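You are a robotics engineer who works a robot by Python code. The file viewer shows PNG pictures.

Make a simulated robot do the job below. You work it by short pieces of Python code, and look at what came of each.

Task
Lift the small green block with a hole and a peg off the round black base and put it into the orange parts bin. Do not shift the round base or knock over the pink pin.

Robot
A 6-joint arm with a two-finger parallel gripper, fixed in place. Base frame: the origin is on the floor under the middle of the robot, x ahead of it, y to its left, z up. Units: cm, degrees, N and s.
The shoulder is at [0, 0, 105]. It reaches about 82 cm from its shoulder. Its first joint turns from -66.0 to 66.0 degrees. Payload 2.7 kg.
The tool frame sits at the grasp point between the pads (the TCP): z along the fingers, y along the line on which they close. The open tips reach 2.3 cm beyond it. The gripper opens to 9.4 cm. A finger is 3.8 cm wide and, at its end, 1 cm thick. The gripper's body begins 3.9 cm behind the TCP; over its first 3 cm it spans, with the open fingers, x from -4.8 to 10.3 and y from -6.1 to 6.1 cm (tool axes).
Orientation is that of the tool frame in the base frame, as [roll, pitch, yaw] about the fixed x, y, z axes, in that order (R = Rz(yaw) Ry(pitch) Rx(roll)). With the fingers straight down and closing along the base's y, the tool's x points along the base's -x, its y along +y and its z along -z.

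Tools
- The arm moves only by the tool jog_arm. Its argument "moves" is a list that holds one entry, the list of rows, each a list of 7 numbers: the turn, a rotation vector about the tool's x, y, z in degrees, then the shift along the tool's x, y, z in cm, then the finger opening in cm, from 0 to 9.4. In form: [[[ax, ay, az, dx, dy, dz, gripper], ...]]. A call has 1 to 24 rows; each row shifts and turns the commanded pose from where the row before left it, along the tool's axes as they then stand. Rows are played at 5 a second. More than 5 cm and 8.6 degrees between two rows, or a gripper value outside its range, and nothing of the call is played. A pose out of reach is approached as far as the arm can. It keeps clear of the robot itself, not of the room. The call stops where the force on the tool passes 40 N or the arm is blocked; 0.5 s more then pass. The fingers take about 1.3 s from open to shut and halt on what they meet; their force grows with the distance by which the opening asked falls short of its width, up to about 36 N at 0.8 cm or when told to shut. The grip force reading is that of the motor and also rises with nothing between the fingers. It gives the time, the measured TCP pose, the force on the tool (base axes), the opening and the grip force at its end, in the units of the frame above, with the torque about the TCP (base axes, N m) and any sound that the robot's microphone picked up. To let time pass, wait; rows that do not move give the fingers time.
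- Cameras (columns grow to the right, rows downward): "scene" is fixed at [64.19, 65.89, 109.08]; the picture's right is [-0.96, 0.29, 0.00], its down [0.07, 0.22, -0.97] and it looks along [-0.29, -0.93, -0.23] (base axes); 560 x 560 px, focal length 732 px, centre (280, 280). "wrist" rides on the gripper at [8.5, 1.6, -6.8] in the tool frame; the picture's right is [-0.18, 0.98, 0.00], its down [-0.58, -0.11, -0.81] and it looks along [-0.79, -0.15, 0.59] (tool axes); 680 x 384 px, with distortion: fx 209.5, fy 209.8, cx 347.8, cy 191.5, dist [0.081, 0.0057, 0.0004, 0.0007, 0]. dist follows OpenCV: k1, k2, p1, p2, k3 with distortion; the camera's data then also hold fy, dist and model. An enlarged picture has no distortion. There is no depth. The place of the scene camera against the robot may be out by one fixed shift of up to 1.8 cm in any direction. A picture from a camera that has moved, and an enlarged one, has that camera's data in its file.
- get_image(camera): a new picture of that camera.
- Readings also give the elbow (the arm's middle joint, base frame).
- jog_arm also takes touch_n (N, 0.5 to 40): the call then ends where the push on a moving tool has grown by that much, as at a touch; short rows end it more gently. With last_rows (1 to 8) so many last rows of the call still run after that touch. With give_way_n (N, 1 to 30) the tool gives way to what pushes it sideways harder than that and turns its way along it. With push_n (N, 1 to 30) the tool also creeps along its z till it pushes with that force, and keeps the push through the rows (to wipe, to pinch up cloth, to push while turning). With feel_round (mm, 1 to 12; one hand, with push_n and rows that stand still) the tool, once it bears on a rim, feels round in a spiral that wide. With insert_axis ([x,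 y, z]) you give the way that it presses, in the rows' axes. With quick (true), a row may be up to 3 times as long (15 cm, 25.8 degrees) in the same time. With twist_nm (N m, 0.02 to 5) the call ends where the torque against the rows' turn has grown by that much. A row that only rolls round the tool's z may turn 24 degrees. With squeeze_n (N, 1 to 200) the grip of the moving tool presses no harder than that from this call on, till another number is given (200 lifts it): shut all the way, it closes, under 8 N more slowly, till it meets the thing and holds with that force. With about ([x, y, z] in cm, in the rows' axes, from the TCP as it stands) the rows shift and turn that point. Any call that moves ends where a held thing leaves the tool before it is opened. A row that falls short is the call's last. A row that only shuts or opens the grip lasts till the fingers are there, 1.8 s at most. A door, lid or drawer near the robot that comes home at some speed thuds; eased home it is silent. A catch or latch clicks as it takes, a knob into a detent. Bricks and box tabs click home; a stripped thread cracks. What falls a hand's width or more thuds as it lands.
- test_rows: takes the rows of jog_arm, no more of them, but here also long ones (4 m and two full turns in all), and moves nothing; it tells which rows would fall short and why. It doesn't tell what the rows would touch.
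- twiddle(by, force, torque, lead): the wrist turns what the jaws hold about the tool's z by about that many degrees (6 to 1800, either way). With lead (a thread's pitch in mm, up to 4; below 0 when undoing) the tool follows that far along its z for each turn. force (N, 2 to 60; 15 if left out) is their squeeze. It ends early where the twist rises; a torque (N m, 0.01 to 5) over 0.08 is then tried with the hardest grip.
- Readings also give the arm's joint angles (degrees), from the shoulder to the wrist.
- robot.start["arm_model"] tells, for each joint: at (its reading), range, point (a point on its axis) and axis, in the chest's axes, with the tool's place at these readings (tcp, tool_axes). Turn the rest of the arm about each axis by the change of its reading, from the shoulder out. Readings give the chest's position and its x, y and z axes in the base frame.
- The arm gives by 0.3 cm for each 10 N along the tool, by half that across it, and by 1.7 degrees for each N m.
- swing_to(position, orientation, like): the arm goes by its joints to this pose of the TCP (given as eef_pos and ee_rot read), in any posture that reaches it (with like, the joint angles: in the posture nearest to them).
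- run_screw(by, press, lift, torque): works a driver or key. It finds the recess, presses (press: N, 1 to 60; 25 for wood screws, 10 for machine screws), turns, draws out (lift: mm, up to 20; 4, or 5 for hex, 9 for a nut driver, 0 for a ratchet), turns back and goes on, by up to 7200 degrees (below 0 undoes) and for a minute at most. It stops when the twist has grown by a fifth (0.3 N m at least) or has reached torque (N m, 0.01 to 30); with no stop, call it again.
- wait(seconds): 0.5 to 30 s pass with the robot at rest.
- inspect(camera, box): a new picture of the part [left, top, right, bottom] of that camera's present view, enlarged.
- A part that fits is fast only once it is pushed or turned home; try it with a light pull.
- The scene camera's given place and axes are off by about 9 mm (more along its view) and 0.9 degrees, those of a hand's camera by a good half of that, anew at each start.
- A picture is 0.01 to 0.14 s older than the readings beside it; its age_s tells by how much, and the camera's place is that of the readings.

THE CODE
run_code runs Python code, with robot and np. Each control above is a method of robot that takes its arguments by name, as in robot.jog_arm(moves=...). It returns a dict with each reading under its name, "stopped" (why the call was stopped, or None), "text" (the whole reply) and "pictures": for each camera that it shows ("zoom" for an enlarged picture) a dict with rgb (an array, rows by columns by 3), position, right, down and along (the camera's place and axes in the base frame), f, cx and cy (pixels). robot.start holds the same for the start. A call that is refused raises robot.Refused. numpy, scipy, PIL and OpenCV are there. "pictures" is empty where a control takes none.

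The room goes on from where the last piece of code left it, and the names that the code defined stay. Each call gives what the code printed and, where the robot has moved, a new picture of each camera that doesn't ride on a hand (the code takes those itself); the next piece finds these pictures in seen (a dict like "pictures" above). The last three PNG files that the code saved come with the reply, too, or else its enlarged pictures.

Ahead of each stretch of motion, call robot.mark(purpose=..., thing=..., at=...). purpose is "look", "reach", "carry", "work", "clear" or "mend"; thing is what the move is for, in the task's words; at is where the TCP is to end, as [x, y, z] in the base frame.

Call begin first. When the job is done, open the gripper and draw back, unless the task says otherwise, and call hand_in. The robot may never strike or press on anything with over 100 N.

Request:
begin()

```text
The code runs in /workdir/runs/start0.
t: 0.0
eef_pos: [35.46, -19.83, 103.09]
ee_rot: [-179.9, 0.1, 180.0]
force: [-0.1, 0.3, 0.0]
torque: [-0.02, 0.0, -0.03]
finger_gap: 9.41
gripper_force: 0.1
joint angles: [22.3, 16.1, 0.0, 106.0, 0.0, 57.8, -22.3]
elbow: [10.86, -4.54, 135.1]
chest position: [-0.08, -0.0, 105.07]
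chest axes: [[1.0, 0.0004, 0.0], [-0.0004, 1.0, 0.0], [0.0, 0.0, 1.0]]
at 0 s; pictures: scene
```

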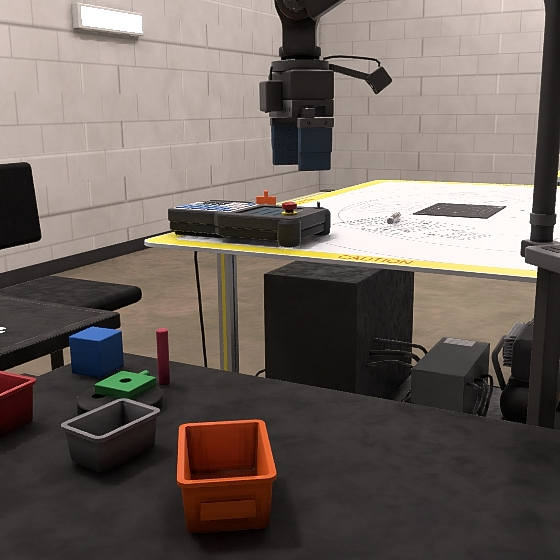

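```python
print(robot.start.keys())
print(robot.start['arm_model'])
from PIL import Image
r=robot.inspect(camera='scene',box=[60,310,200,450])
z=r['pictures']['zoom']; print({k:v for k,v in z.items() if k!='rgb'}, z['rgb'].shape)
Image.fromarray(z['rgb']).save('z1.png')
w=robot.get_image(camera='wrist')['pictures']['wrist']; print({k:v for k,v in w.items() if k!='rgb'})
Image.fromarray(w['rgb']).save('w0.png')
s=robot.start['pictures']['scene']; print({k:v for k,v in s.items() if k!='rgb'})
```

```text
dict_keys(['stopped', 'text', 't', 'eef_pos', 'ee_rot', 'force', 'torque', 'finger_gap', 'gripper_force', 'joint angles', 'elbow', 'chest position', 'chest axes', 'pictures', 'arm_model'])
{'at': [22.34, 16.1, 0.0, 105.99, 0.02, 57.82, -22.32], 'range': [[-64.0, 64.0], [-84.0, 118.0], [0.0, 0.0], [2.0, 147.0], [-164.0, 164.0], [-115.0, 115.0], [-172.0, 172.0]], 'point': [[0.0, 0.0, -11.7], [0.0, 0.0, 0.0], [2.46, -1.01, 9.22], [10.72, -4.41, 29.96], [20.13, -8.27, 26.91], [35.33, -19.78, 15.35], [35.34, -19.78, 8.85]], 'axis': [[0.0, 0.0, -1.0], [0.3802, 0.9249, 0.0], [0.0, 0.0, 0.0], [0.3802, 0.9249, 0.0], [0.7836, -0.3221, -0.5313], [0.3803, 0.9249, 0.0003], [0.0015, -0.0003, -1.0]], 'slides': [False, False, False, False, False, False, False], 'tcp': [35.36, -19.78, -1.85], 'tool_axes': [[-1.0, 0.0006, -0.0015], [0.0006, 1.0, -0.0003], [0.0015, -0.0003, -1.0]]}
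{'position': array([ 64.19,  65.89, 109.08]), 'right': array([-0.9558,  0.2939,  0.    ]), 'down': array([ 0.0666,  0.2168, -0.9739]), 'along': array([-0.2862, -0.9309, -0.2268]), 'f': 2927.4, 'cx': 880.0, 'cy': -120.0, 'age_s': 0.082} (560, 560, 3)
{'position': array([ 26.73, -18.14, 109.96]), 'right': array([ 1.840e-01,  9.829e-01, -9.000e-04]), 'down': array([ 0.5799, -0.1078,  0.8075]), 'along': array([ 0.7937, -0.1492, -0.5898]), 'f': 209.5, 'cx': 347.8, 'cy': 191.5, 'fy': 209.8, 'dist': array([0.081 , 0.0057, 0.0004, 0.0007, 0.    ]), 'model': 'radial', 'age_s': 0.107}
{'position': array([ 64.19,  65.89, 109.08]), 'right': array([-0.9558,  0.2939,  0.    ]), 'down': array([ 0.0666,  0.2168, -0.9739]), 'along': array([-0.2862, -0.9309, -0.2268]), 'f': 731.8, 'cx': 280.0, 'cy': 280.0, 'age_s': 0.082}
at 0 s; pictures: z1.png, w0.png
```

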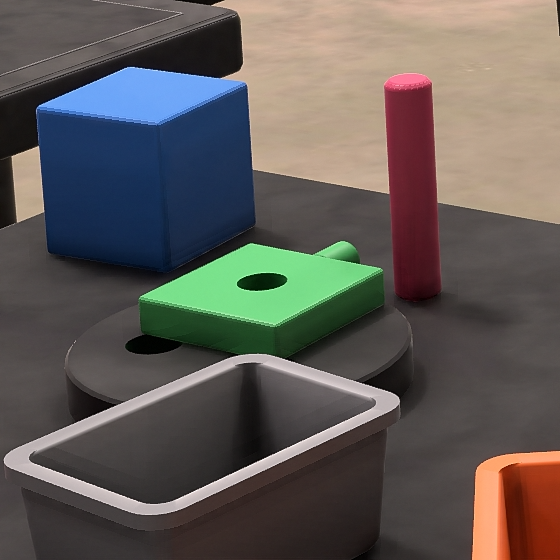

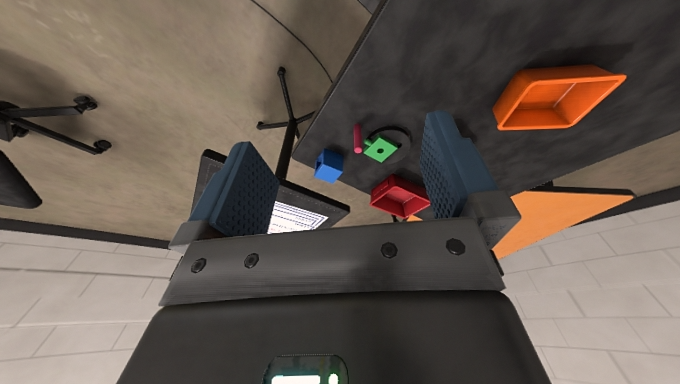

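```python
Z={}
def zoom(cam,box,name):
    z=robot.inspect(camera=cam,box=box)['pictures']['zoom']; Z[name]=z
    print(name,{k:v for k,v in z.items() if k!='rgb'}, z['rgb'].shape)
    Image.fromarray(z['rgb']).save(name+'.png'); return z
Z['z1']=z
zoom('wrist',[335,110,425,180],'w1')
zoom('wrist',[480,45,640,145],'w2')
zoom('scene',[160,400,300,540],'s2')
```

```text
w1 {'position': array([ 26.73, -18.14, 109.96]), 'right': array([ 1.840e-01,  9.829e-01, -9.000e-04]), 'down': array([ 0.5799, -0.1078,  0.8075]), 'along': array([ 0.7937, -0.1492, -0.5898]), 'f': 1167.9, 'cx': 162.9, 'cy': 448.3, 'age_s': 0.107} (385, 680, 3)
w2 {'position': array([ 26.73, -18.14, 109.96]), 'right': array([ 1.840e-01,  9.829e-01, -9.000e-04]), 'down': array([ 0.5799, -0.1078,  0.8075]), 'along': array([ 0.7937, -0.1492, -0.5898]), 'f': 836.9, 'cx': -419.3, 'cy': 548.1, 'age_s': 0.107} (385, 680, 3)
s2 {'position': array([ 64.19,  65.89, 109.08]), 'right': array([-0.9558,  0.2939,  0.    ]), 'down': array([ 0.0666,  0.2168, -0.9739]), 'along': array([-0.2862, -0.9309, -0.2268]), 'f': 2927.4, 'cx': 480.0, 'cy': -480.0, 'age_s': 0.082} (560, 560, 3)
at 0 s; pictures: w1.png, w2.png, s2.png
```

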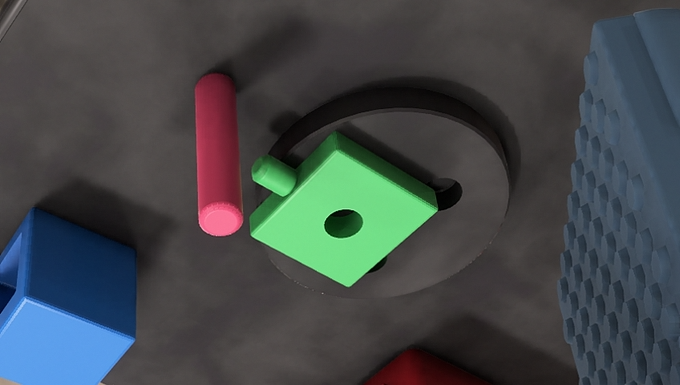

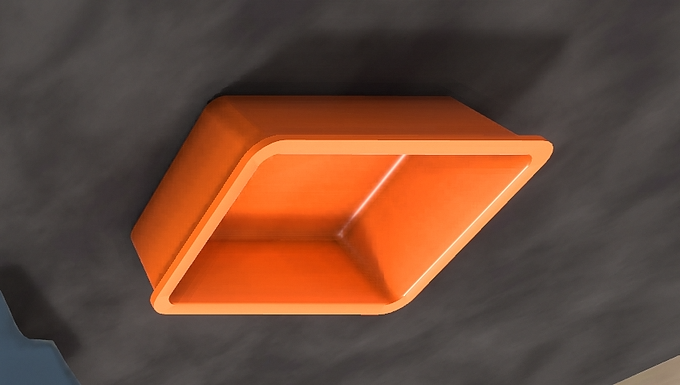

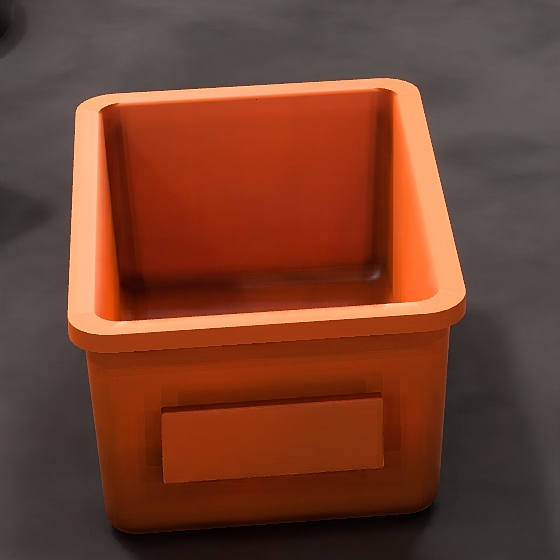

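```python
def ray(p,uv):
    d=p['along']+p['right']*(uv[0]-p['cx'])/p['f']+p['down']*(uv[1]-p['cy'])/p['f']
    return np.array(p['position'],float),d/np.linalg.norm(d)
def tri(*obs):
    A=np.zeros((3,3));b=np.zeros(3);rs=[ray(Z[n],uv) for n,uv in obs]
    for o,d in rs:
        M=np.eye(3)-np.outer(d,d);A+=M;b+=M@o
    X=np.linalg.solve(A,b)
    return X,[np.linalg.norm(np.cross(X-o,d)) for o,d in rs]
def onz(n,uv,zz):
    o,d=ray(Z[n],uv);return o+d*(zz-o[2])/d[2]
def proj(p,X):
    v=np.array(X)-p['position'];a=v@p['along']
    return np.array([p['cx']+p['f']*(v@p['right'])/a,p['cy']+p['f']*(v@p['down'])/a])
np.set_printoptions(precision=2,suppress=True)
for nm,a,b in [('c1',(383,269),(337,148)),('c2',(275,326),(438,208)),('c3',(139,298),(348,288)),('c4',(249,243),(250,234)),('hole',(262,282),(343,223)),('pintop',(408,80),(220,219)),('pinbot',(418,292),(215,85)),('peg',(345,250),(262,168))]:
    print(nm,*tri(('z1',a),('w1',b)))
for nm,a,b in [('b1',(412,83),(262,140)),('b2',(463,305),(552,143)),('b3',(72,330),(398,312)),('b4',(80,98),(154,310))]:
    print(nm,*tri(('s2',a),('w2',b)))
```

```text
c1 [ 54.01 -17.19  77.86] [np.float64(0.18458731518846705), np.float64(0.18458731518846838)]
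c2 [ 57.53 -13.73  77.77] [np.float64(0.18967184607222534), np.float64(0.18967184607222481)]
c3 [ 61.12 -17.2   77.75] [np.float64(0.16137646662017505), np.float64(0.1613764666201843)]
c4 [ 57.59 -20.67  77.8 ] [np.float64(0.235699519158437), np.float64(0.23569951915844048)]
hole [ 57.56 -17.19  77.84] [np.float64(0.18416098758624422), np.float64(0.18416098758628732)]
pintop [ 52.47 -21.19  82.37] [np.float64(0.26549536187958067), np.float64(0.26549536187956957)]
pinbot [ 52.45 -21.16  75.48] [np.float64(0.2022421001549624), np.float64(0.20224210015497468)]
peg [ 54.76 -19.88  77.54] [np.float64(0.25100269549756965), np.float64(0.2510026954975606)]
b1 [46.68  3.19 80.14] [np.float64(0.06697609469076225), np.float64(0.06697609469077451)]
b2 [48.69 13.7  80.04] [np.float64(0.17843778386025072), np.float64(0.17843778386025946)]
b3 [56.32 12.58 80.06] [np.float64(0.007028148431051733), np.float64(0.0070281484310565825)]
b4 [54.29  2.01 80.17] [np.float64(0.11366849815712025), np.float64(0.11366849815710145)]
at 0 s; pictures: none, as the robot has not moved
```

```python
zoom('scene',[80,340,174,434],'s3')
zoom('scene',[245,40,400,195],'s4')
zoom('scene',[170,405,285,520],'s5')
```

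```text
s3 {'position': array([ 64.19,  65.89, 109.08]), 'right': array([-0.96,  0.29,  0.  ]), 'down': array([ 0.07,  0.22, -0.97]), 'along': array([-0.29, -0.93, -0.23]), 'f': 4359.9, 'cx': 1191.5, 'cy': -357.4, 'age_s': 0.082} (560, 560, 3)
s4 {'position': array([ 64.19,  65.89, 109.08]), 'right': array([-0.96,  0.29,  0.  ]), 'down': array([ 0.07,  0.22, -0.97]), 'along': array([-0.29, -0.93, -0.23]), 'f': 2644.1, 'cx': 126.5, 'cy': 867.1, 'age_s': 0.082} (560, 560, 3)
s5 {'position': array([ 64.19,  65.89, 109.08]), 'right': array([-0.96,  0.29,  0.  ]), 'down': array([ 0.07,  0.22, -0.97]), 'along': array([-0.29, -0.93, -0.23]), 'f': 3563.8, 'cx': 535.7, 'cy': -608.7, 'age_s': 0.082} (560, 560, 3)
at 0 s; pictures: s3.png, s4.png, s5.png
```

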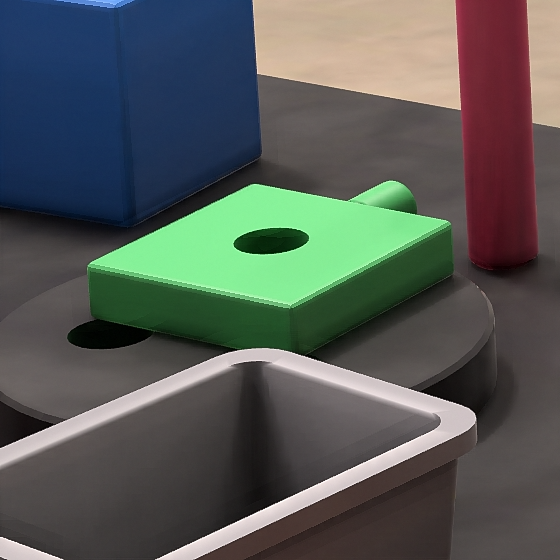

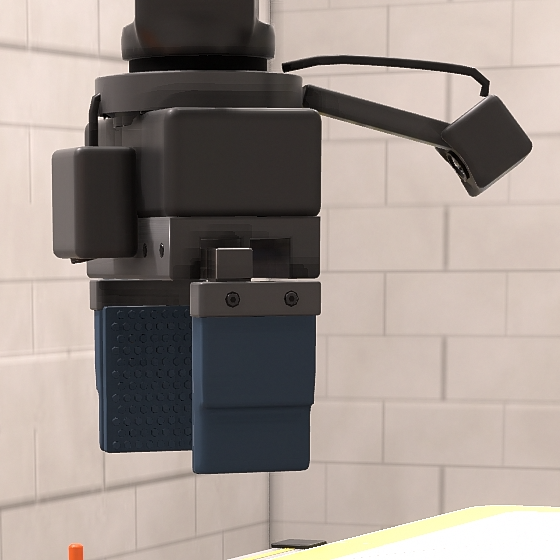

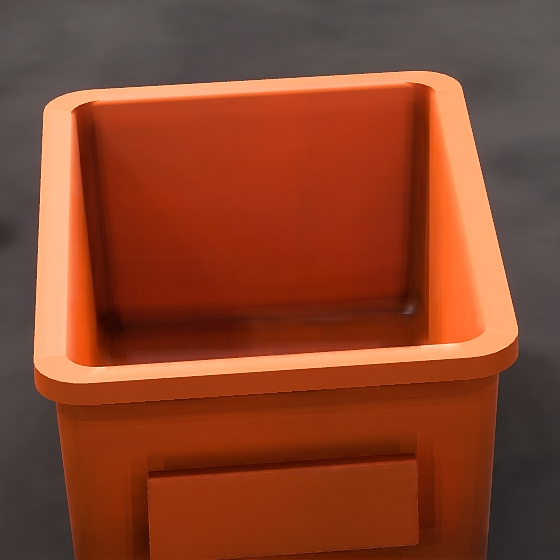

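```python
P=Z['s4']
for X in [(37.36,-14.13,100.79),(33.56,-14.13,100.79),(37.36,-24.53,100.79)]:
    print(X,proj(P,X))
# bin inner rim edges on z=80.1
for zz in [80.1]:
    print('inner scene', [onz('s5',uv,zz) for uv in [(76,125),(66,345),(110,366),(450,344),(485,315),(437,105),(400,84),(110,100)]])
    print('inner wrist', [onz('w2',uv,zz) for uv in [(285,154),(515,155),(525,170),(408,292),(380,303),(180,303),(172,293),(255,168)]])
    print('outer scene', [onz('s5',uv,zz) for uv in [(43,115),(34,350),(90,383),(470,357),(517,320),(463,95),(410,71),(100,90)]])
# block thickness
for uv,uv2 in [((88,266),(90,318)),((452,224),(454,276))]:
    X=onz('s3',uv,77.8); o,d=ray(Z['s3'],uv2); t=np.linalg.norm((X-o)[:2])/np.linalg.norm(d[:2]); print(X,o+d*t)
for uv,uv2 in [((494,322),(497,385))]:
    X=onz('s3',uv,76.65); o,d=ray(Z['s3'],uv2); t=np.linalg.norm((X-o)[:2])/np.linalg.norm(d[:2]); print(X,o+d*t)
print('bin bottom',[onz('s2',uv,75.4) for uv in [(108,520),(130,533),(420,515),(438,495)]])
print('bin bottom wrist',[onz('w2',uv,75.4) for uv in [(225,96),(447,97),(132,237)]])
print('inner floor',[onz('s5',uv,75.6) for uv in [(100,335),(425,315)]])
print('grey',[onz('z1',uv,79) for uv in [(245,355),(400,402),(150,525),(5,465)]])
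```

```text
(37.36, -14.13, 100.79) [193.39 519.12]
(33.56, -14.13, 100.79) [305.33 515.7 ]
(37.36, -24.53, 100.79) [100.26 491.45]
inner scene [array([54.07,  3.21, 80.1 ]), array([55.72, 11.69, 80.1 ]), array([55.15, 12.61, 80.1 ]), array([49.59, 13.54, 80.1 ]), array([48.75, 12.74, 80.1 ]), array([47.26,  4.36, 80.1 ]), array([47.69,  3.21, 80.1 ]), array([53.25,  2.28, 80.1 ])]
inner wrist [array([47.51,  4.27, 80.1 ]), array([49.1, 12.6, 80.1]), array([49.83, 13.37, 80.1 ]), array([55.18, 12.35, 80.1 ]), array([55.6, 11.5, 80.1]), array([54.02,  3.03, 80.1 ]), array([53.39,  2.49, 80.1 ]), array([47.9 ,  3.44, 80.1 ])]
outer scene [array([54.6 ,  2.58, 80.1 ]), array([56.26, 11.7 , 80.1 ]), array([55.57, 13.07, 80.1 ]), array([49.39, 14.06, 80.1 ]), array([48.28, 13.07, 80.1 ]), array([46.66,  4.07, 80.1 ]), array([47.35,  2.67, 80.1 ]), array([53.35,  1.77, 80.1 ])]
[ 61.22 -17.36  77.8 ] [ 61.24 -17.37  76.72]
[ 54.09 -17.59  77.8 ] [ 54.09 -17.59  76.69]
[ 53.66 -14.99  76.65] [ 53.65 -14.99  75.33]
bin bottom [array([55.64, 12.06, 75.4 ]), array([55.3 , 12.66, 75.4 ]), array([49.46, 13.77, 75.4 ]), array([48.89, 13.16, 75.4 ])]
bin bottom wrist [array([47.67,  4.27, 75.4 ]), array([49.35, 13.06, 75.4 ]), array([53.87,  2.75, 75.4 ])]
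inner floor [array([53.71,  3.07, 75.6 ]), array([47.48,  4.14, 75.6 ])]
grey [array([58.87, -9.11, 79.  ]), array([55.36, -4.75, 79.  ]), array([61.93,  0.71, 79.  ]), array([65.1 , -3.73, 79.  ])]
at 0 s; pictures: none, as the robot has not moved
```

```python
print(proj(Z['s4'],Z['w1']['position']))
zoom('wrist',[355,128,405,168],'w3')
zoom('wrist',[490,58,630,137],'w4')
zoom('scene',[105,355,175,425],'s6')
```

```text
[457.45 224.45]
w3 {'position': array([ 26.73, -18.14, 109.96]), 'right': array([ 0.18,  0.98, -0.  ]), 'down': array([ 0.58, -0.11,  0.81]), 'along': array([ 0.79, -0.15, -0.59]), 'f': 2033.6, 'cx': 29.7, 'cy': 611.0, 'age_s': 0.107} (385, 680, 3)
w4 {'position': array([ 26.73, -18.14, 109.96]), 'right': array([ 0.18,  0.98, -0.  ]), 'down': array([ 0.58, -0.11,  0.81]), 'along': array([ 0.79, -0.15, -0.59]), 'f': 1047.8, 'cx': -616.0, 'cy': 625.8, 'age_s': 0.107} (385, 680, 3)
s6 {'position': array([ 64.19,  65.89, 109.08]), 'right': array([-0.96,  0.29,  0.  ]), 'down': array([ 0.07,  0.22, -0.97]), 'along': array([-0.29, -0.93, -0.23]), 'f': 5854.7, 'cx': 1400.0, 'cy': -600.0, 'age_s': 0.082} (560, 560, 3)
at 0 s; pictures: w3.png, w4.png, s6.png
```

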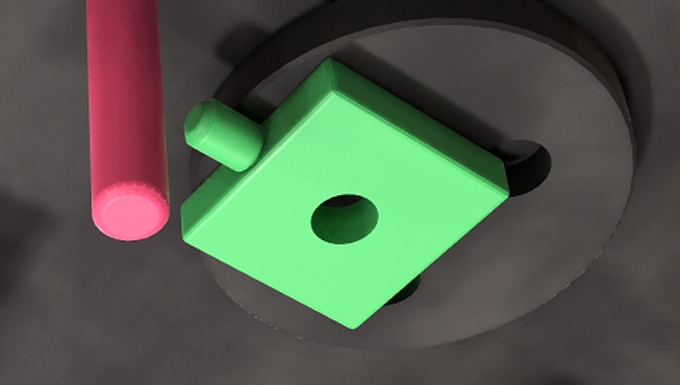

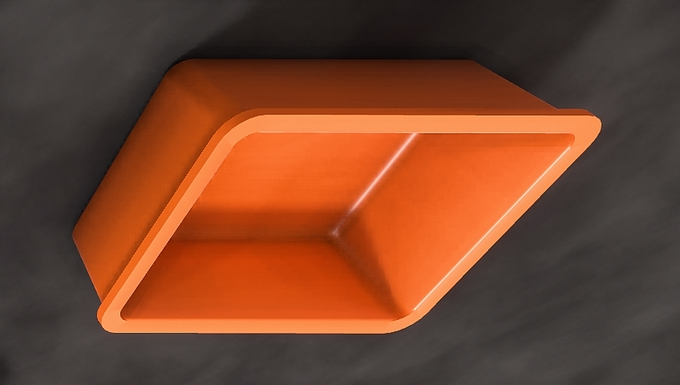

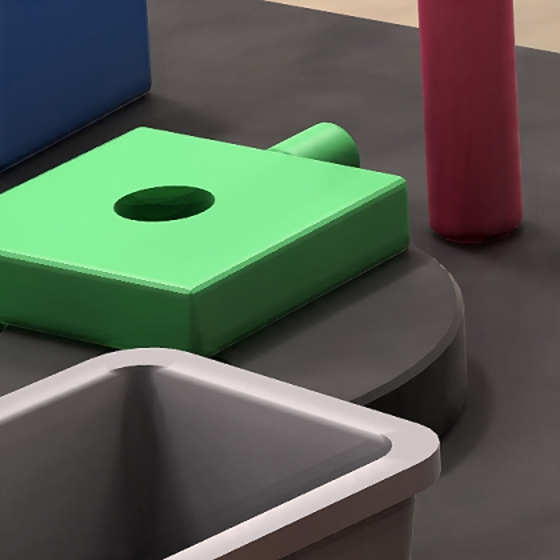

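```python
zt=77.8
C=np.array([onz('w3',uv,zt) for uv in [(332,89),(510,194),(354,330),(181,238)]]);print(C)
cen=C.mean(0);print(cen,[np.linalg.norm(C[i]-C[(i+1)%4]) for i in range(4)])
u=(C[0]+C[3])/2-(C[1]+C[2])/2;u/=np.linalg.norm(u);v=(C[0]+C[1])/2-(C[2]+C[3])/2;v/=np.linalg.norm(v)
print('peg dir',np.degrees(np.arctan2(u[1],u[0])),'other',np.degrees(np.arctan2(v[1],v[0])))
for uv in [(197,117)]:
    X=onz('w3',uv,zt-0.57)-cen;print('peg tip',X@u,X@v)
X=onz('w3',(243,150),zt-0.57)-cen;print('peg root',X@u,X@v)
X=onz('w3',(131,215),82.37)-cen;print('pin',X@u,X@v)
a=np.radians(79.3);L=np.array([np.cos(a),np.sin(a),0]);S=np.array([np.sin(a),-np.cos(a),0])
for uv in [(270,132),(550,134),(560,157),(425,302),(370,320),(140,320),(130,305),(225,158)]:
    X=onz('w4',uv,80.1);print(uv,X,round(X@S,2),round(X@L,2))
for uv in [(175,240),(320,237),(336,235)]:
    X=onz('w4',uv,75.6);print('floor',uv,X,round(X@S,2),round(X@L,2))
for uv in [(200,60),(470,61),(73,236)]:
    X=onz('w4',uv,75.4);print('outer bottom',uv,X,round(X@S,2),round(X@L,2))
```

```text
[[ 53.85 -17.15  77.8 ]
 [ 57.3  -13.67  77.8 ]
 [ 60.79 -17.11  77.8 ]
 [ 57.28 -20.59  77.8 ]]
[ 57.3  -17.13  77.8 ] [np.float64(4.902292230745435), np.float64(4.900011267146393), np.float64(4.942666376583631), np.float64(4.863327166605487)]
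peg dir -134.9979270536642 other 135.13384036312385
peg tip 3.906337111365908 0.005583348040222839
peg root 2.57473989318323 -0.14448847143648783
pin 6.385218600782464 0.8336840612023371
(270, 132) [47.52  4.39 80.1 ] 45.87 13.14
(550, 134) [49.09 12.5  80.1 ] 45.92 21.4
(560, 157) [49.96 13.29 80.1 ] 46.63 22.34
(425, 302) [55.06 12.44 80.1 ] 51.8 22.45
(370, 320) [55.55 11.03 80.1 ] 52.54 21.15
(140, 320) [54.1   3.24 80.1 ] 52.56 13.23
(130, 305) [53.36  2.66 80.1 ] 51.94 12.52
(225, 158) [48.16  3.46 80.1 ] 46.68 12.34
floor (175, 240) [54.56  6.34 75.6 ] 52.43 16.36
floor (320, 237) [55.4  11.53 75.6 ] 52.3 21.62
floor (336, 235) [55.42 12.07 75.6 ] 52.21 22.15
outer bottom (200, 60) [47.73  4.57 75.4 ] 46.06 13.35
outer bottom (470, 61) [49.36 13.11 75.4 ] 46.07 22.04
outer bottom (73, 236) [53.85  2.7  75.4 ] 52.41 12.65
at 0 s; pictures: none, as the robot has not moved
```

```python
zoom('wrist',[400,95,530,215],'wfR')
zoom('wrist',[180,130,300,245],'wfL')
zoom('scene',[260,100,354,194],'sf')
T0=np.array([35.46,-19.83,103.09])
for nm,sy in [('wfR',1),('wfL',-1)]:
    for x in (1.9,-1.9):
        for y in (4.705,5.705):
            print(nm,x,y*sy,proj(Z[nm],T0+np.array([-x,y*sy,-2.3])))
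```

```text
wfR {'position': array([ 26.73, -18.14, 109.96]), 'right': array([ 0.18,  0.98, -0.  ]), 'down': array([ 0.58, -0.11,  0.81]), 'along': array([ 0.79, -0.15, -0.59]), 'f': 685.4, 'cx': -24.8, 'cy': 308.5, 'age_s': 0.107} (385, 680, 3)
wfL {'position': array([ 26.73, -18.14, 109.96]), 'right': array([ 0.18,  0.98, -0.  ]), 'down': array([ 0.58, -0.11,  0.81]), 'along': array([ 0.79, -0.15, -0.59]), 'f': 708.9, 'cx': 691.0, 'cy': 205.6, 'age_s': 0.107} (385, 680, 3)
sf {'position': array([ 64.19,  65.89, 109.08]), 'right': array([-0.96,  0.29,  0.  ]), 'down': array([ 0.07,  0.22, -0.97]), 'along': array([-0.29, -0.93, -0.23]), 'f': 4359.9, 'cx': 119.1, 'cy': 1072.3, 'age_s': 0.082} (560, 560, 3)
wfR 1.9 4.705 [254.42  59.62]
wfR 1.9 5.705 [324.34  48.76]
wfR -1.9 4.705 [227.33 228.4 ]
wfR -1.9 5.705 [281.02 221.92]
wfL 1.9 -4.705 [388.96  39.88]
wfL 1.9 -5.705 [334.34  48.35]
wfL -1.9 -4.705 [484.  179.2]
wfL -1.9 -5.705 [439.46 184.58]
at 0 s; pictures: wfR.png, wfL.png, sf.png
```

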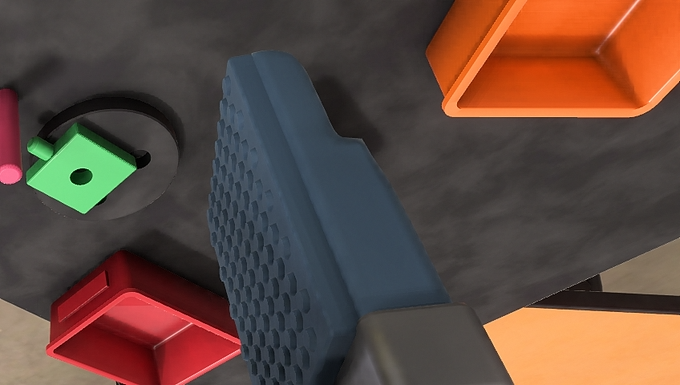

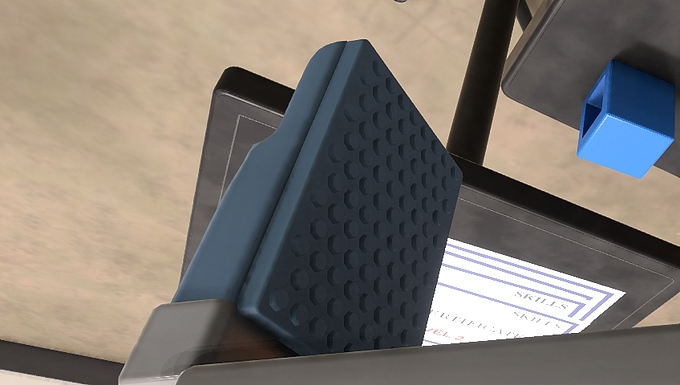

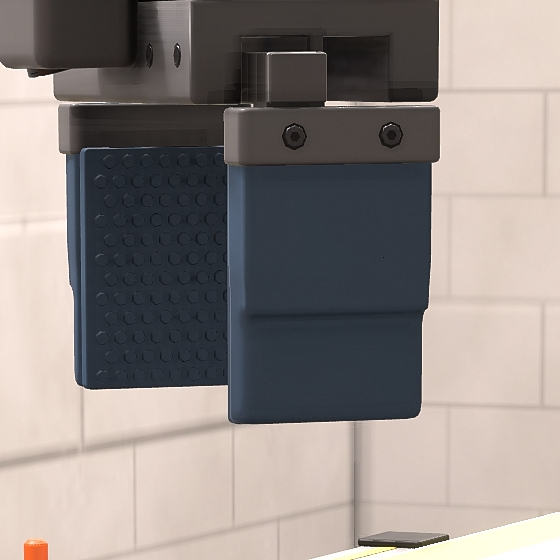

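```python
from scipy.spatial.transform import Rotation as Rot
from scipy.optimize import least_squares
def corr(p,d):
    M=np.array([p['right'],p['down'],p['along']],float).T
    q=dict(p);q['position']=np.array(p['position'])+M@d[:3]
    M2=M@Rot.from_rotvec(np.radians(d[3:])).as_matrix()
    q['right'],q['down'],q['along']=M2.T;return q
def isw(n): return n.startswith('w')
R0=Rot.from_euler('xyz',[-179.9,0.1,180.0],degrees=True).as_matrix()
known=[]
def kp(n,uv,T,R,loc,s=3): known.append((n,np.array(uv,float),T+R@np.array(loc,float),s))
kp('wfR',(227,56),T0,R0,(1.9,4.705,2.3),4);kp('wfR',(206,222),T0,R0,(-1.9,4.705,2.3),4)
kp('wfL',(367,38),T0,R0,(1.9,-4.705,2.3),4);kp('wfL',(464,174),T0,R0,(-1.9,-4.705,2.3),4)
kp('sf',(230,424),T0,R0,(-1.9,5.6,2.3),5);kp('sf',(420,419),T0,R0,(1.9,5.6,2.3),5);kp('sf',(86,389),T0,R0,(-1.9,-4.705,2.3),5)
pts={'c1':[('s3',(453,223)),('w3',(332,89))],'c2':[('s3',(290,306)),('w3',(510,194))],'c3':[('s3',(87,265)),('w3',(354,330))],'c4':[('s3',(252,183)),('w3',(181,238))],
'hole':[('s3',(271,242)),('w3',(344.5,219))],'pintop':[('z1',(408,80)),('w3',(131,215))],
'cubeA':[('z1',(248,82)),('w1',(24,297))],'cubeB':[('z1',(159,124)),('w1',(136,338))],
'b1':[('s5',(432,83)),('w4',(243,132))],'b2':[('s5',(490,341)),('w4',(584,134))],'b3':[('s5',(65,368)),('w4',(407,320))],'b4':[('s5',(77,102)),('w4',(116,320))]}
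def solve(verbose=True):
    names=list(pts);X0=np.concatenate([np.zeros(12)]+[tri(*pts[k])[0] for k in names])
    def res(x):
        cam={n:corr(Z[n],x[6:12] if isw(n) else x[:6]) for n in Z}
        r=list(x[:3]/0.8)+list(x[3:6]/0.55)+list(x[6:9]/0.35)+list(x[9:12]/0.35)
        for n,uv,X,s in known: r+=list((proj(cam[n],X)-uv)/s)
        for i,k in enumerate(names):
            for n,uv in pts[k]: r+=list((proj(cam[n],x[12+3*i:15+3*i])-uv)/(4 if k[0]=='b' else 2))
        g=lambda k:x[12+3*names.index(k):15+3*names.index(k)]
        for a in ['c2','c3','c4','hole']: r.append((g(a)[2]-g('c1')[2])/0.02)
        for a in ['b2','b3','b4']: r.append((g(a)[2]-g('b1')[2])/0.02)
        return np.array(r)
    s=least_squares(res,X0);cov=np.linalg.inv(s.jac.T@s.jac);sd=np.sqrt(np.diag(cov))
    out={k:s.x[12+3*i:15+3*i] for i,k in enumerate(names)}
    if verbose:
        print('cost',s.cost,'scene',s.x[:6],'wrist',s.x[6:12])
        for i,k in enumerate(names):print(k,out[k],sd[12+3*i:15+3*i])
    return s.x[:6],s.x[6:12],out,s
ds,dw,O,s_=solve()
print(s_.fun[12:])
```

```text
cost 6.4222927408591195 scene [-0.17  1.16  0.08 -0.14 -0.06  0.5 ] wrist [ 0.34  0.12 -0.06  0.18  0.24 -0.08]
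c1 [ 54.59 -16.6   76.96] [0.19 0.15 0.22]
c2 [ 58.13 -13.03  76.96] [0.21 0.16 0.22]
c3 [ 61.69 -16.54  76.96] [0.24 0.17 0.22]
c4 [ 58.17 -20.14  76.95] [0.21 0.16 0.22]
hole [ 58.17 -16.57  76.96] [0.21 0.16 0.22]
pintop [ 53.09 -20.67  81.47] [0.17 0.13 0.18]
cubeA [ 57.31 -28.68  79.5 ] [0.21 0.18 0.21]
cubeB [ 60.4  -25.01  79.48] [0.23 0.18 0.21]
b1 [47.84  4.7  79.42] [0.19 0.25 0.22]
b2 [49.68 14.79 79.42] [0.23 0.32 0.22]
b3 [56.44 13.58 79.42] [0.26 0.32 0.22]
b4 [54.49  3.45 79.42] [0.22 0.26 0.22]
[-0.05  0.01 -0.14  0.77  0.01 -0.65  0.34  0.47  1.11  0.46  0.01  0.22
 -0.78 -0.25 -0.06 -0.56  0.2  -0.01  0.3   0.6  -0.23  0.35 -0.17 -0.24
  0.08 -0.26  0.57  0.05  0.04  0.85 -0.27  0.39 -0.18 -0.46 -0.12 -0.11
  0.02 -0.1  -0.29 -0.3   0.07 -0.47 -0.04 -0.04  0.01 -0.07 -0.07 -0.32
  0.22  0.06 -0.36 -0.07  0.13 -0.54  0.18  0.27 -0.29  0.15 -0.22 -0.12
  0.09 -0.42  0.21 -0.05 -0.23  0.34  0.01  0.09 -0.  ]
at 0 s; pictures: none, as the robot has not moved
```

```python
from scipy.spatial.transform import Slerp
from math import comb
Rdef=np.diag([-1.,1.,-1.])
def Rw(yaw,tilt=0):  # tilt>0: hand leans toward tool +x (camera side)
    return Rot.from_euler('z',yaw,degrees=True).as_matrix()@Rdef@Rot.from_euler('y',-tilt,degrees=True).as_matrix()
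def pose(r): return np.array(r['eef_pos'],float),Rot.from_euler('xyz',r['ee_rot'],degrees=True).as_matrix()
def rows_from(p,R,way):
    rows=[]
    for q,Q,g in way:
        rows.append([*np.degrees(Rot.from_matrix(R.T@Q).as_rotvec()),*(R.T@(q-p)),g]);p,R=q,Q
    return [[float(x) for x in r] for r in rows]
def ease(t): return 0.5-0.5*np.cos(np.pi*t)
def bez(P,t):
    n=len(P)-1;return sum(comb(n,i)*t**i*(1-t)**(n-i)*np.array(P[i],float) for i in range(n+1))
def path(P,Ra,Rb,ga,gb,n,r0=0,r1=1):
    tt=np.linspace(0,1,400);B=np.array([bez(P,t) for t in tt]);sl=np.r_[0,np.cumsum(np.linalg.norm(np.diff(B,axis=0),axis=1))]
    S_=Slerp([0,1],Rot.from_matrix([Ra,Rb]));way=[]
    for i in range(1,n+1):
        e=ease(i/n);t=np.interp(e*sl[-1],sl,tt);k=ease(np.clip((i/n-r0)/(r1-r0),0,1))
        way.append((bez(P,t),S_(k).as_matrix(),ga+(gb-ga)*k))
    return way
def show(r): print({k:r[k] for k in ['stopped','t','eef_pos','ee_rot','force','torque','finger_gap','gripper_force','joint angles']})
print('check lean: up axis',-Rw(0,35)[:,2],'tool x',Rw(0,35)[:,0])
p0,Rs=pose(robot.start)
H=np.array([58.4,-16.3,85.0])
way=path([p0,(48,-18.1,101),(58.4,-16.3,96),H],Rs,Rw(45),9.4,7.2,14)
rows=rows_from(p0,Rs,way)
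print(np.array(rows))
t=robot.test_rows(moves=[rows]);print(t['text'])
```

```text
check lean: up axis [-0.57 -0.    0.82] tool x [-0.82  0.   -0.57]
[[-0.    0.   -0.56 -0.39  0.05  0.07  9.37]
 [-0.    0.   -1.66 -1.16  0.15  0.21  9.29]
 [-0.01  0.   -2.68 -1.87  0.19  0.38  9.16]
 [-0.01  0.   -3.56 -2.48  0.15  0.6   8.99]
 [-0.01  0.01 -4.27 -2.93 -0.    0.88  8.78]
 [-0.01  0.01 -4.76 -3.17 -0.22  1.22  8.54]
 [-0.01  0.01 -5.01 -3.15 -0.47  1.64  8.3 ]
 [-0.01  0.01 -5.01 -2.83 -0.67  2.1   8.06]
 [-0.01  0.01 -4.76 -2.21 -0.72  2.48  7.82]
 [-0.01  0.01 -4.27 -1.43 -0.6   2.63  7.61]
 [-0.01  0.   -3.56 -0.72 -0.37  2.42  7.44]
 [-0.01  0.   -2.68 -0.27 -0.16  1.89  7.31]
 [-0.    0.   -1.66 -0.06 -0.04  1.19  7.23]
 [-0.    0.   -0.56 -0.   -0.    0.4   7.2 ]]
every row is in reach
at 0 s; pictures: scene
```

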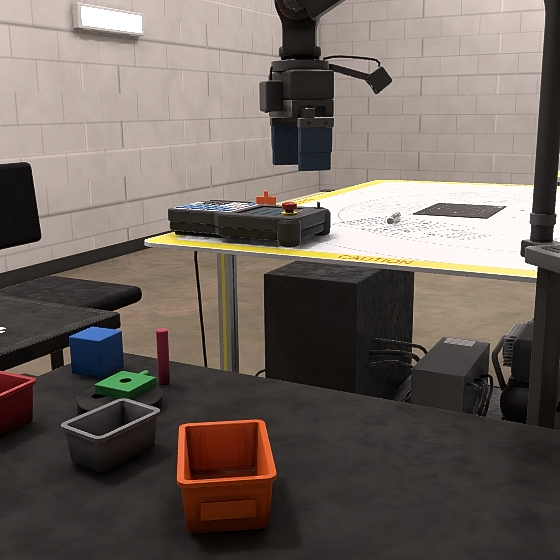

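```python
for i,r in enumerate(rows): r[6]=9.4 if i<4 else 7.2
robot.mark(purpose='reach',thing='small green block',at=H.tolist())
r=robot.jog_arm(moves=[rows]);show(r)
cp,cR=H.copy(),Rw(45)
T1,R1=pose(r)
w=robot.get_image(camera='wrist')['pictures']['wrist'];Image.fromarray(w['rgb']).save('wA.png')
zoom('wrist',[240,20,480,190],'wB')
zoom('scene',[55,280,195,420],'sB')
```

```text
{'stopped': None, 't': 3.3, 'eef_pos': [58.33, -16.19, 85.2], 'ee_rot': [-179.9, -0.2, -134.9], 'force': [-0.6, 0.0, 0.3], 'torque': [0.03, -0.02, -0.02], 'finger_gap': 7.2, 'gripper_force': 0.0, 'joint angles': [10.9, 67.5, 0.0, 50.1, -0.1, 62.4, -56.0]}
wB {'position': array([ 51.06, -21.19,  92.09]), 'right': array([-0.57,  0.82,  0.  ]), 'down': array([0.49, 0.33, 0.81]), 'along': array([ 0.66,  0.46, -0.59]), 'f': 499.3, 'cx': 313.2, 'cy': 388.3, 'age_s': 0.093} (385, 680, 3)
sB {'position': array([ 64.19,  65.89, 109.08]), 'right': array([-0.96,  0.29,  0.  ]), 'down': array([ 0.07,  0.22, -0.97]), 'along': array([-0.29, -0.93, -0.23]), 'f': 2927.4, 'cx': 900.0, 'cy': 0.0, 'age_s': 0.101} (560, 560, 3)
at 3 s; pictures: scene, wA.png, wB.png, sB.png
```

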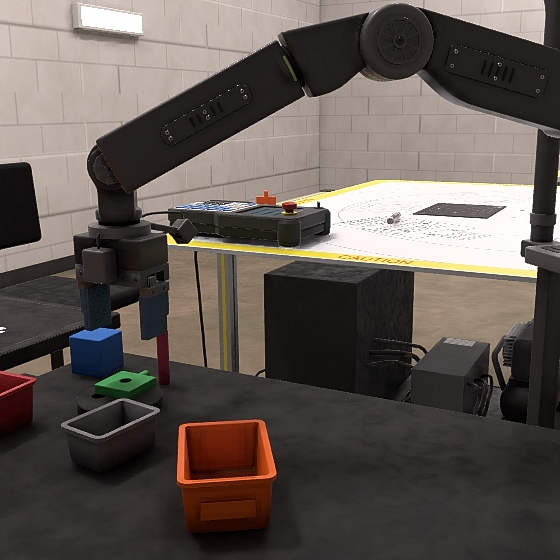

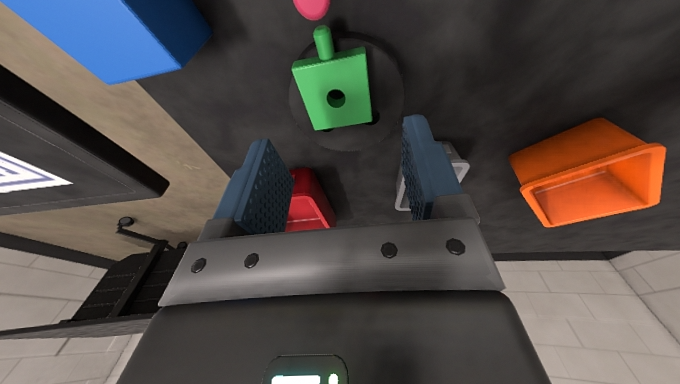

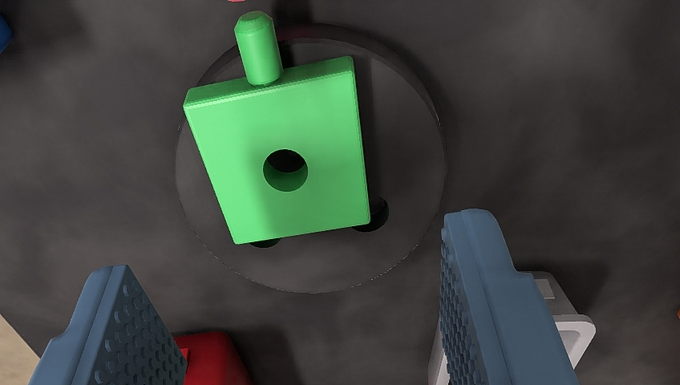

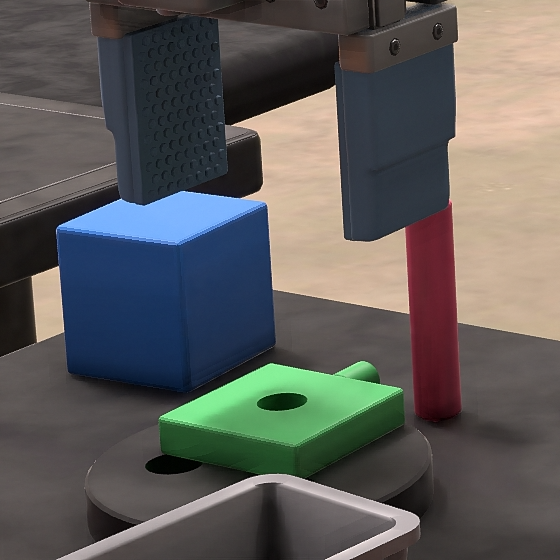

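```python
zoom('wrist',[270,15,400,140],'wC')
zoom('wrist',[500,110,675,235],'wD')
zoom('scene',[78,270,172,364],'sC')
```

```text
wC {'position': array([ 51.06, -21.19,  92.09]), 'right': array([-0.57,  0.82,  0.  ]), 'down': array([0.49, 0.33, 0.81]), 'along': array([ 0.66,  0.46, -0.59]), 'f': 691.5, 'cx': 381.2, 'cy': 552.2, 'age_s': 0.093} (385, 680, 3)
wD {'position': array([ 51.06, -21.19,  92.09]), 'right': array([-0.57,  0.82,  0.  ]), 'down': array([0.49, 0.33, 0.81]), 'along': array([ 0.66,  0.46, -0.59]), 'f': 677.8, 'cx': -347.6, 'cy': 250.3, 'age_s': 0.093} (385, 680, 3)
sC {'position': array([ 64.19,  65.89, 109.08]), 'right': array([-0.96,  0.29,  0.  ]), 'down': array([ 0.07,  0.22, -0.97]), 'along': array([-0.29, -0.93, -0.23]), 'f': 4359.9, 'cx': 1203.4, 'cy': 59.6, 'age_s': 0.101} (560, 560, 3)
at 3 s; pictures: wC.png, wD.png, sC.png
```

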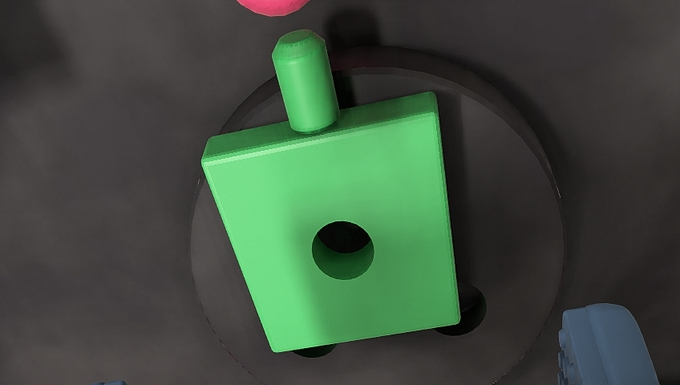

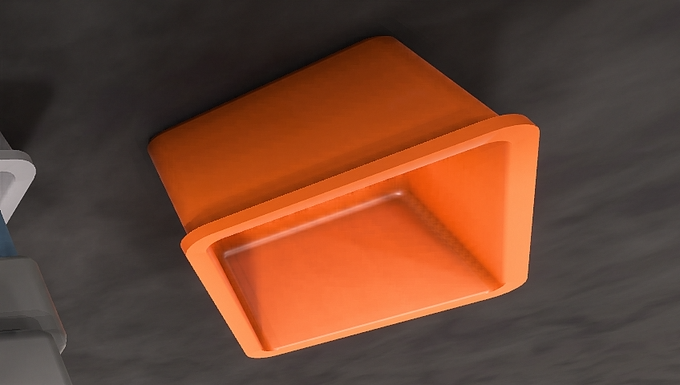

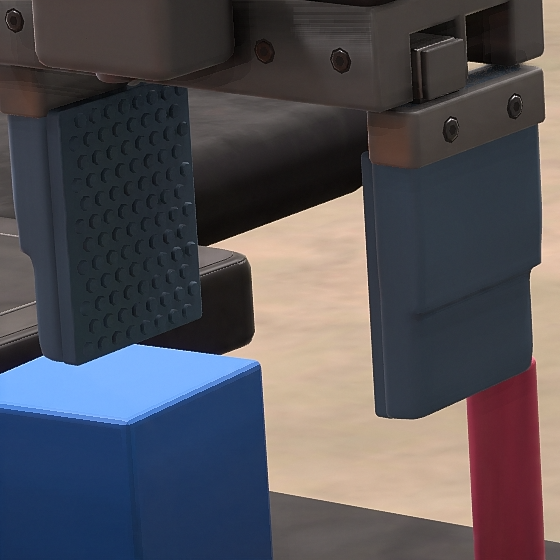

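```python
pts['c1'].append(('wC',(437,111)));pts['c2'].append(('wC',(460,323)));pts['c3'].append(('wC',(273,353)));pts['c4'].append(('wC',(201,165)));pts['hole'].append(('wC',(343,250)))
kp('sC',(77,366),T1,R1,(-1.9,-3.6,2.3),5);kp('sC',(202,317),T1,R1,(1.9,-3.6,2.3),5)
kp('sC',(376,417),T1,R1,(-1.9,3.6,2.3),5);kp('sC',(533,369),T1,R1,(1.9,4.55,2.3),5)
kp('wB',(444,212),T1,R1,(1.9,3.6,2.3),4);kp('wB',(128,263),T1,R1,(1.9,-3.6,2.3),4)
ds,dw,O,s_=solve();print(s_.fun[12:])
def CZ(n): return corr(Z[n],dw if isw(n) else ds)
def onz2(n,uv,zz):
    o,d=ray(CZ(n),uv);return o+d*(zz-o[2])/d[2]
C=np.array([O[k] for k in ['c1','c2','c3','c4']]);cen=C.mean(0)
u=(C[0]+C[3])/2-(C[1]+C[2])/2;print('len',np.linalg.norm(u));u/=np.linalg.norm(u);v=(C[0]+C[1])/2-(C[2]+C[3])/2;print('wid',np.linalg.norm(v));v/=np.linalg.norm(v)
print(cen,np.degrees(np.arctan2(u[1],u[0])),np.degrees(np.arctan2(v[1],v[0])))
def drop(n,X,uv):
    o,d=ray(CZ(n),uv);t=np.linalg.norm((X-o)[:2])/np.linalg.norm(d[:2]);return o+d*t
print('bottom',drop('s3',O['c1'],(454,276)),drop('s3',O['c3'],(90,318)),drop('wC',O['c1'],(433,91)),drop('wC',O['c4'],(209,137)))
X=onz2('wC',(296,37),cen[2]-0.57)-cen;print('peg tip',X@u,X@v)
```

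```text
cost 13.190694147159723 scene [-0.45  1.17 -1.49 -0.27  0.02  0.81] wrist [ 0.32  0.04 -0.12 -0.18  0.35  0.12]
c1 [ 55.1  -16.51  76.69] [0.04 0.05 0.06]
c2 [ 58.71 -12.89  76.7 ] [0.04 0.05 0.06]
c3 [ 62.32 -16.46  76.7 ] [0.05 0.05 0.06]
c4 [ 58.76 -20.06  76.69] [0.05 0.05 0.06]
hole [ 58.73 -16.48  76.7 ] [0.05 0.05 0.06]
pintop [ 53.54 -20.64  81.25] [0.06 0.06 0.07]
cubeA [ 57.82 -28.75  79.27] [0.09 0.1  0.1 ]
cubeB [ 60.97 -25.04  79.26] [0.08 0.1  0.09]
b1 [48.28  5.12 79.17] [0.11 0.13 0.09]
b2 [50.17 15.38 79.16] [0.14 0.15 0.1 ]
b3 [57.04 14.11 79.17] [0.13 0.14 0.1 ]
b4 [55.03  3.84 79.17] [0.11 0.13 0.09]
[-0.54  0.22 -0.55  0.58 -0.07 -0.22  0.32  0.51  1.63  0.4  -0.17 -0.02
 -0.04 -0.25  0.16  0.37  0.72 -0.11 -0.96  0.03 -0.16 -0.16  0.06 -0.16
  0.33 -0.3  -0.05 -1.07  0.25  0.15  0.15  0.04  0.35  0.59 -0.3   0.26
 -0.02  0.19 -0.23  0.06 -0.35 -0.38  0.29  0.18  0.04  0.31  0.88  1.24
 -0.11 -1.16 -0.12  0.34 -0.4  -0.59  0.01  0.39 -0.08 -0.07  0.01 -0.06
 -0.23 -0.24  0.06 -0.38  0.02  0.02 -0.    0.03 -0.16 -0.65  0.45  0.11
 -0.41 -0.17  0.23 -0.53  0.24  0.53 -0.57  0.   -0.23 -0.04  0.03 -0.49
  0.2   0.12 -0.02  0.27 -0.03  0.2   0.03]
len 5.085821494638111
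wid 5.089272743601505
[ 58.72 -16.48  76.7 ] -134.82496639295317 135.53301080101855
bottom [ 55.14 -16.51  75.51] [ 62.33 -16.46  75.58] [ 55.13 -16.53  75.69] [ 58.76 -20.06  75.48]
peg tip 4.154337388286769 0.024752458092744078
at 3 s; pictures: none, as the robot has not moved
```

```python
G=np.array([cen[0]+0.55*0.707,cen[1]+0.55*0.707,78.1])
RG=Rw(45.3)
way=path([T1,(G[0],G[1],82.5),(G[0],G[1],81),G],R1,RG,7.2,7.2,8)
rows=rows_from(T1,R1,way)
robot.mark(purpose='reach',thing='small green block',at=G.tolist())
r=robot.jog_arm(moves=[rows]);show(r);print(G)
T2,R2=pose(r)
zoom('wrist',[220,60,480,250],'wE')
zoom('scene',[75,330,175,430],'sE')
```

```text
{'stopped': None, 't': 5.2, 'eef_pos': [59.11, -16.17, 78.0], 'ee_rot': [179.7, 0.3, -134.9], 'force': [-1.5, -0.4, 0.1], 'torque': [0.0, -0.05, -0.02], 'finger_gap': 7.2, 'gripper_force': 0.0, 'joint angles': [10.8, 78.6, 0.0, 41.1, 0.5, 60.4, -56.1]}
[ 59.11 -16.09  78.1 ]
wE {'position': array([ 52.01, -21.03,  84.79]), 'right': array([-0.57,  0.82,  0.  ]), 'down': array([0.49, 0.33, 0.81]), 'along': array([ 0.67,  0.46, -0.59]), 'f': 434.8, 'cx': 336.1, 'cy': 264.4, 'age_s': 0.095} (385, 680, 3)
sE {'position': array([ 64.19,  65.89, 109.08]), 'right': array([-0.96,  0.29,  0.  ]), 'down': array([ 0.07,  0.22, -0.97]), 'along': array([-0.29, -0.93, -0.23]), 'f': 4098.3, 'cx': 1148.0, 'cy': -280.0, 'age_s': 0.103} (560, 560, 3)
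at 5 s; pictures: scene, wE.png, sE.png
```

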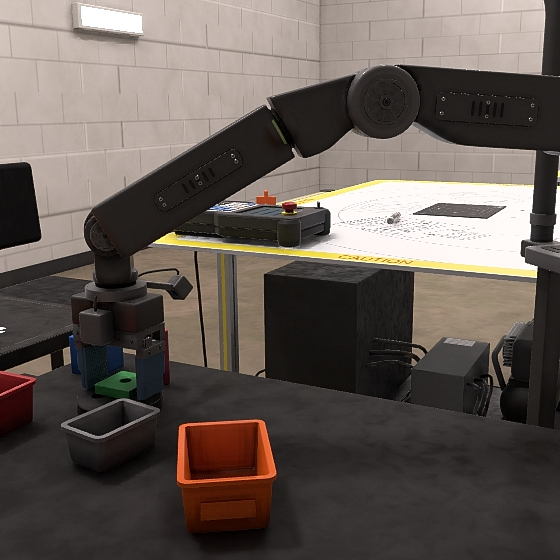

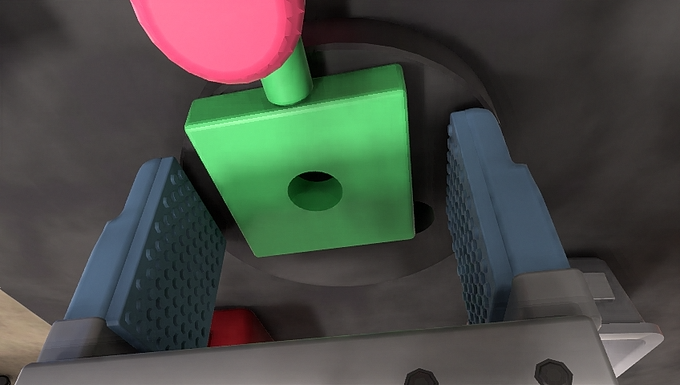

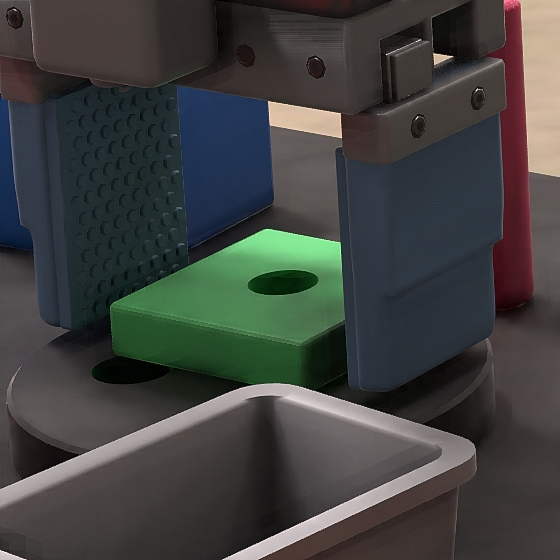

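```python
robot.mark(purpose='reach',thing='small green block',at=T2.tolist())
r=robot.jog_arm(moves=[[[0,0,0,0,0,0,0]]],squeeze_n=20);show(r)
T3,R3=pose(r)
zoom('wrist',[220,60,480,250],'wF')
zoom('scene',[75,330,175,430],'sF')
```

```text
{'stopped': None, 't': 6.6, 'eef_pos': [59.11, -16.18, 78.0], 'ee_rot': [179.7, 0.3, -134.9], 'force': [-1.1, 0.5, 0.0], 'torque': [0.0, -0.01, 0.01], 'finger_gap': 5.17, 'gripper_force': 17.4, 'joint angles': [10.8, 78.6, 0.0, 41.1, 0.5, 60.4, -56.1]}
wF {'position': array([ 52.01, -21.04,  84.79]), 'right': array([-0.57,  0.82,  0.  ]), 'down': array([0.49, 0.33, 0.81]), 'along': array([ 0.67,  0.46, -0.59]), 'f': 434.8, 'cx': 336.1, 'cy': 264.4, 'age_s': 0.088} (385, 680, 3)
sF {'position': array([ 64.19,  65.89, 109.08]), 'right': array([-0.96,  0.29,  0.  ]), 'down': array([ 0.07,  0.22, -0.97]), 'along': array([-0.29, -0.93, -0.23]), 'f': 4098.3, 'cx': 1148.0, 'cy': -280.0, 'age_s': 0.097} (560, 560, 3)
at 7 s; pictures: scene, wF.png, sF.png
```

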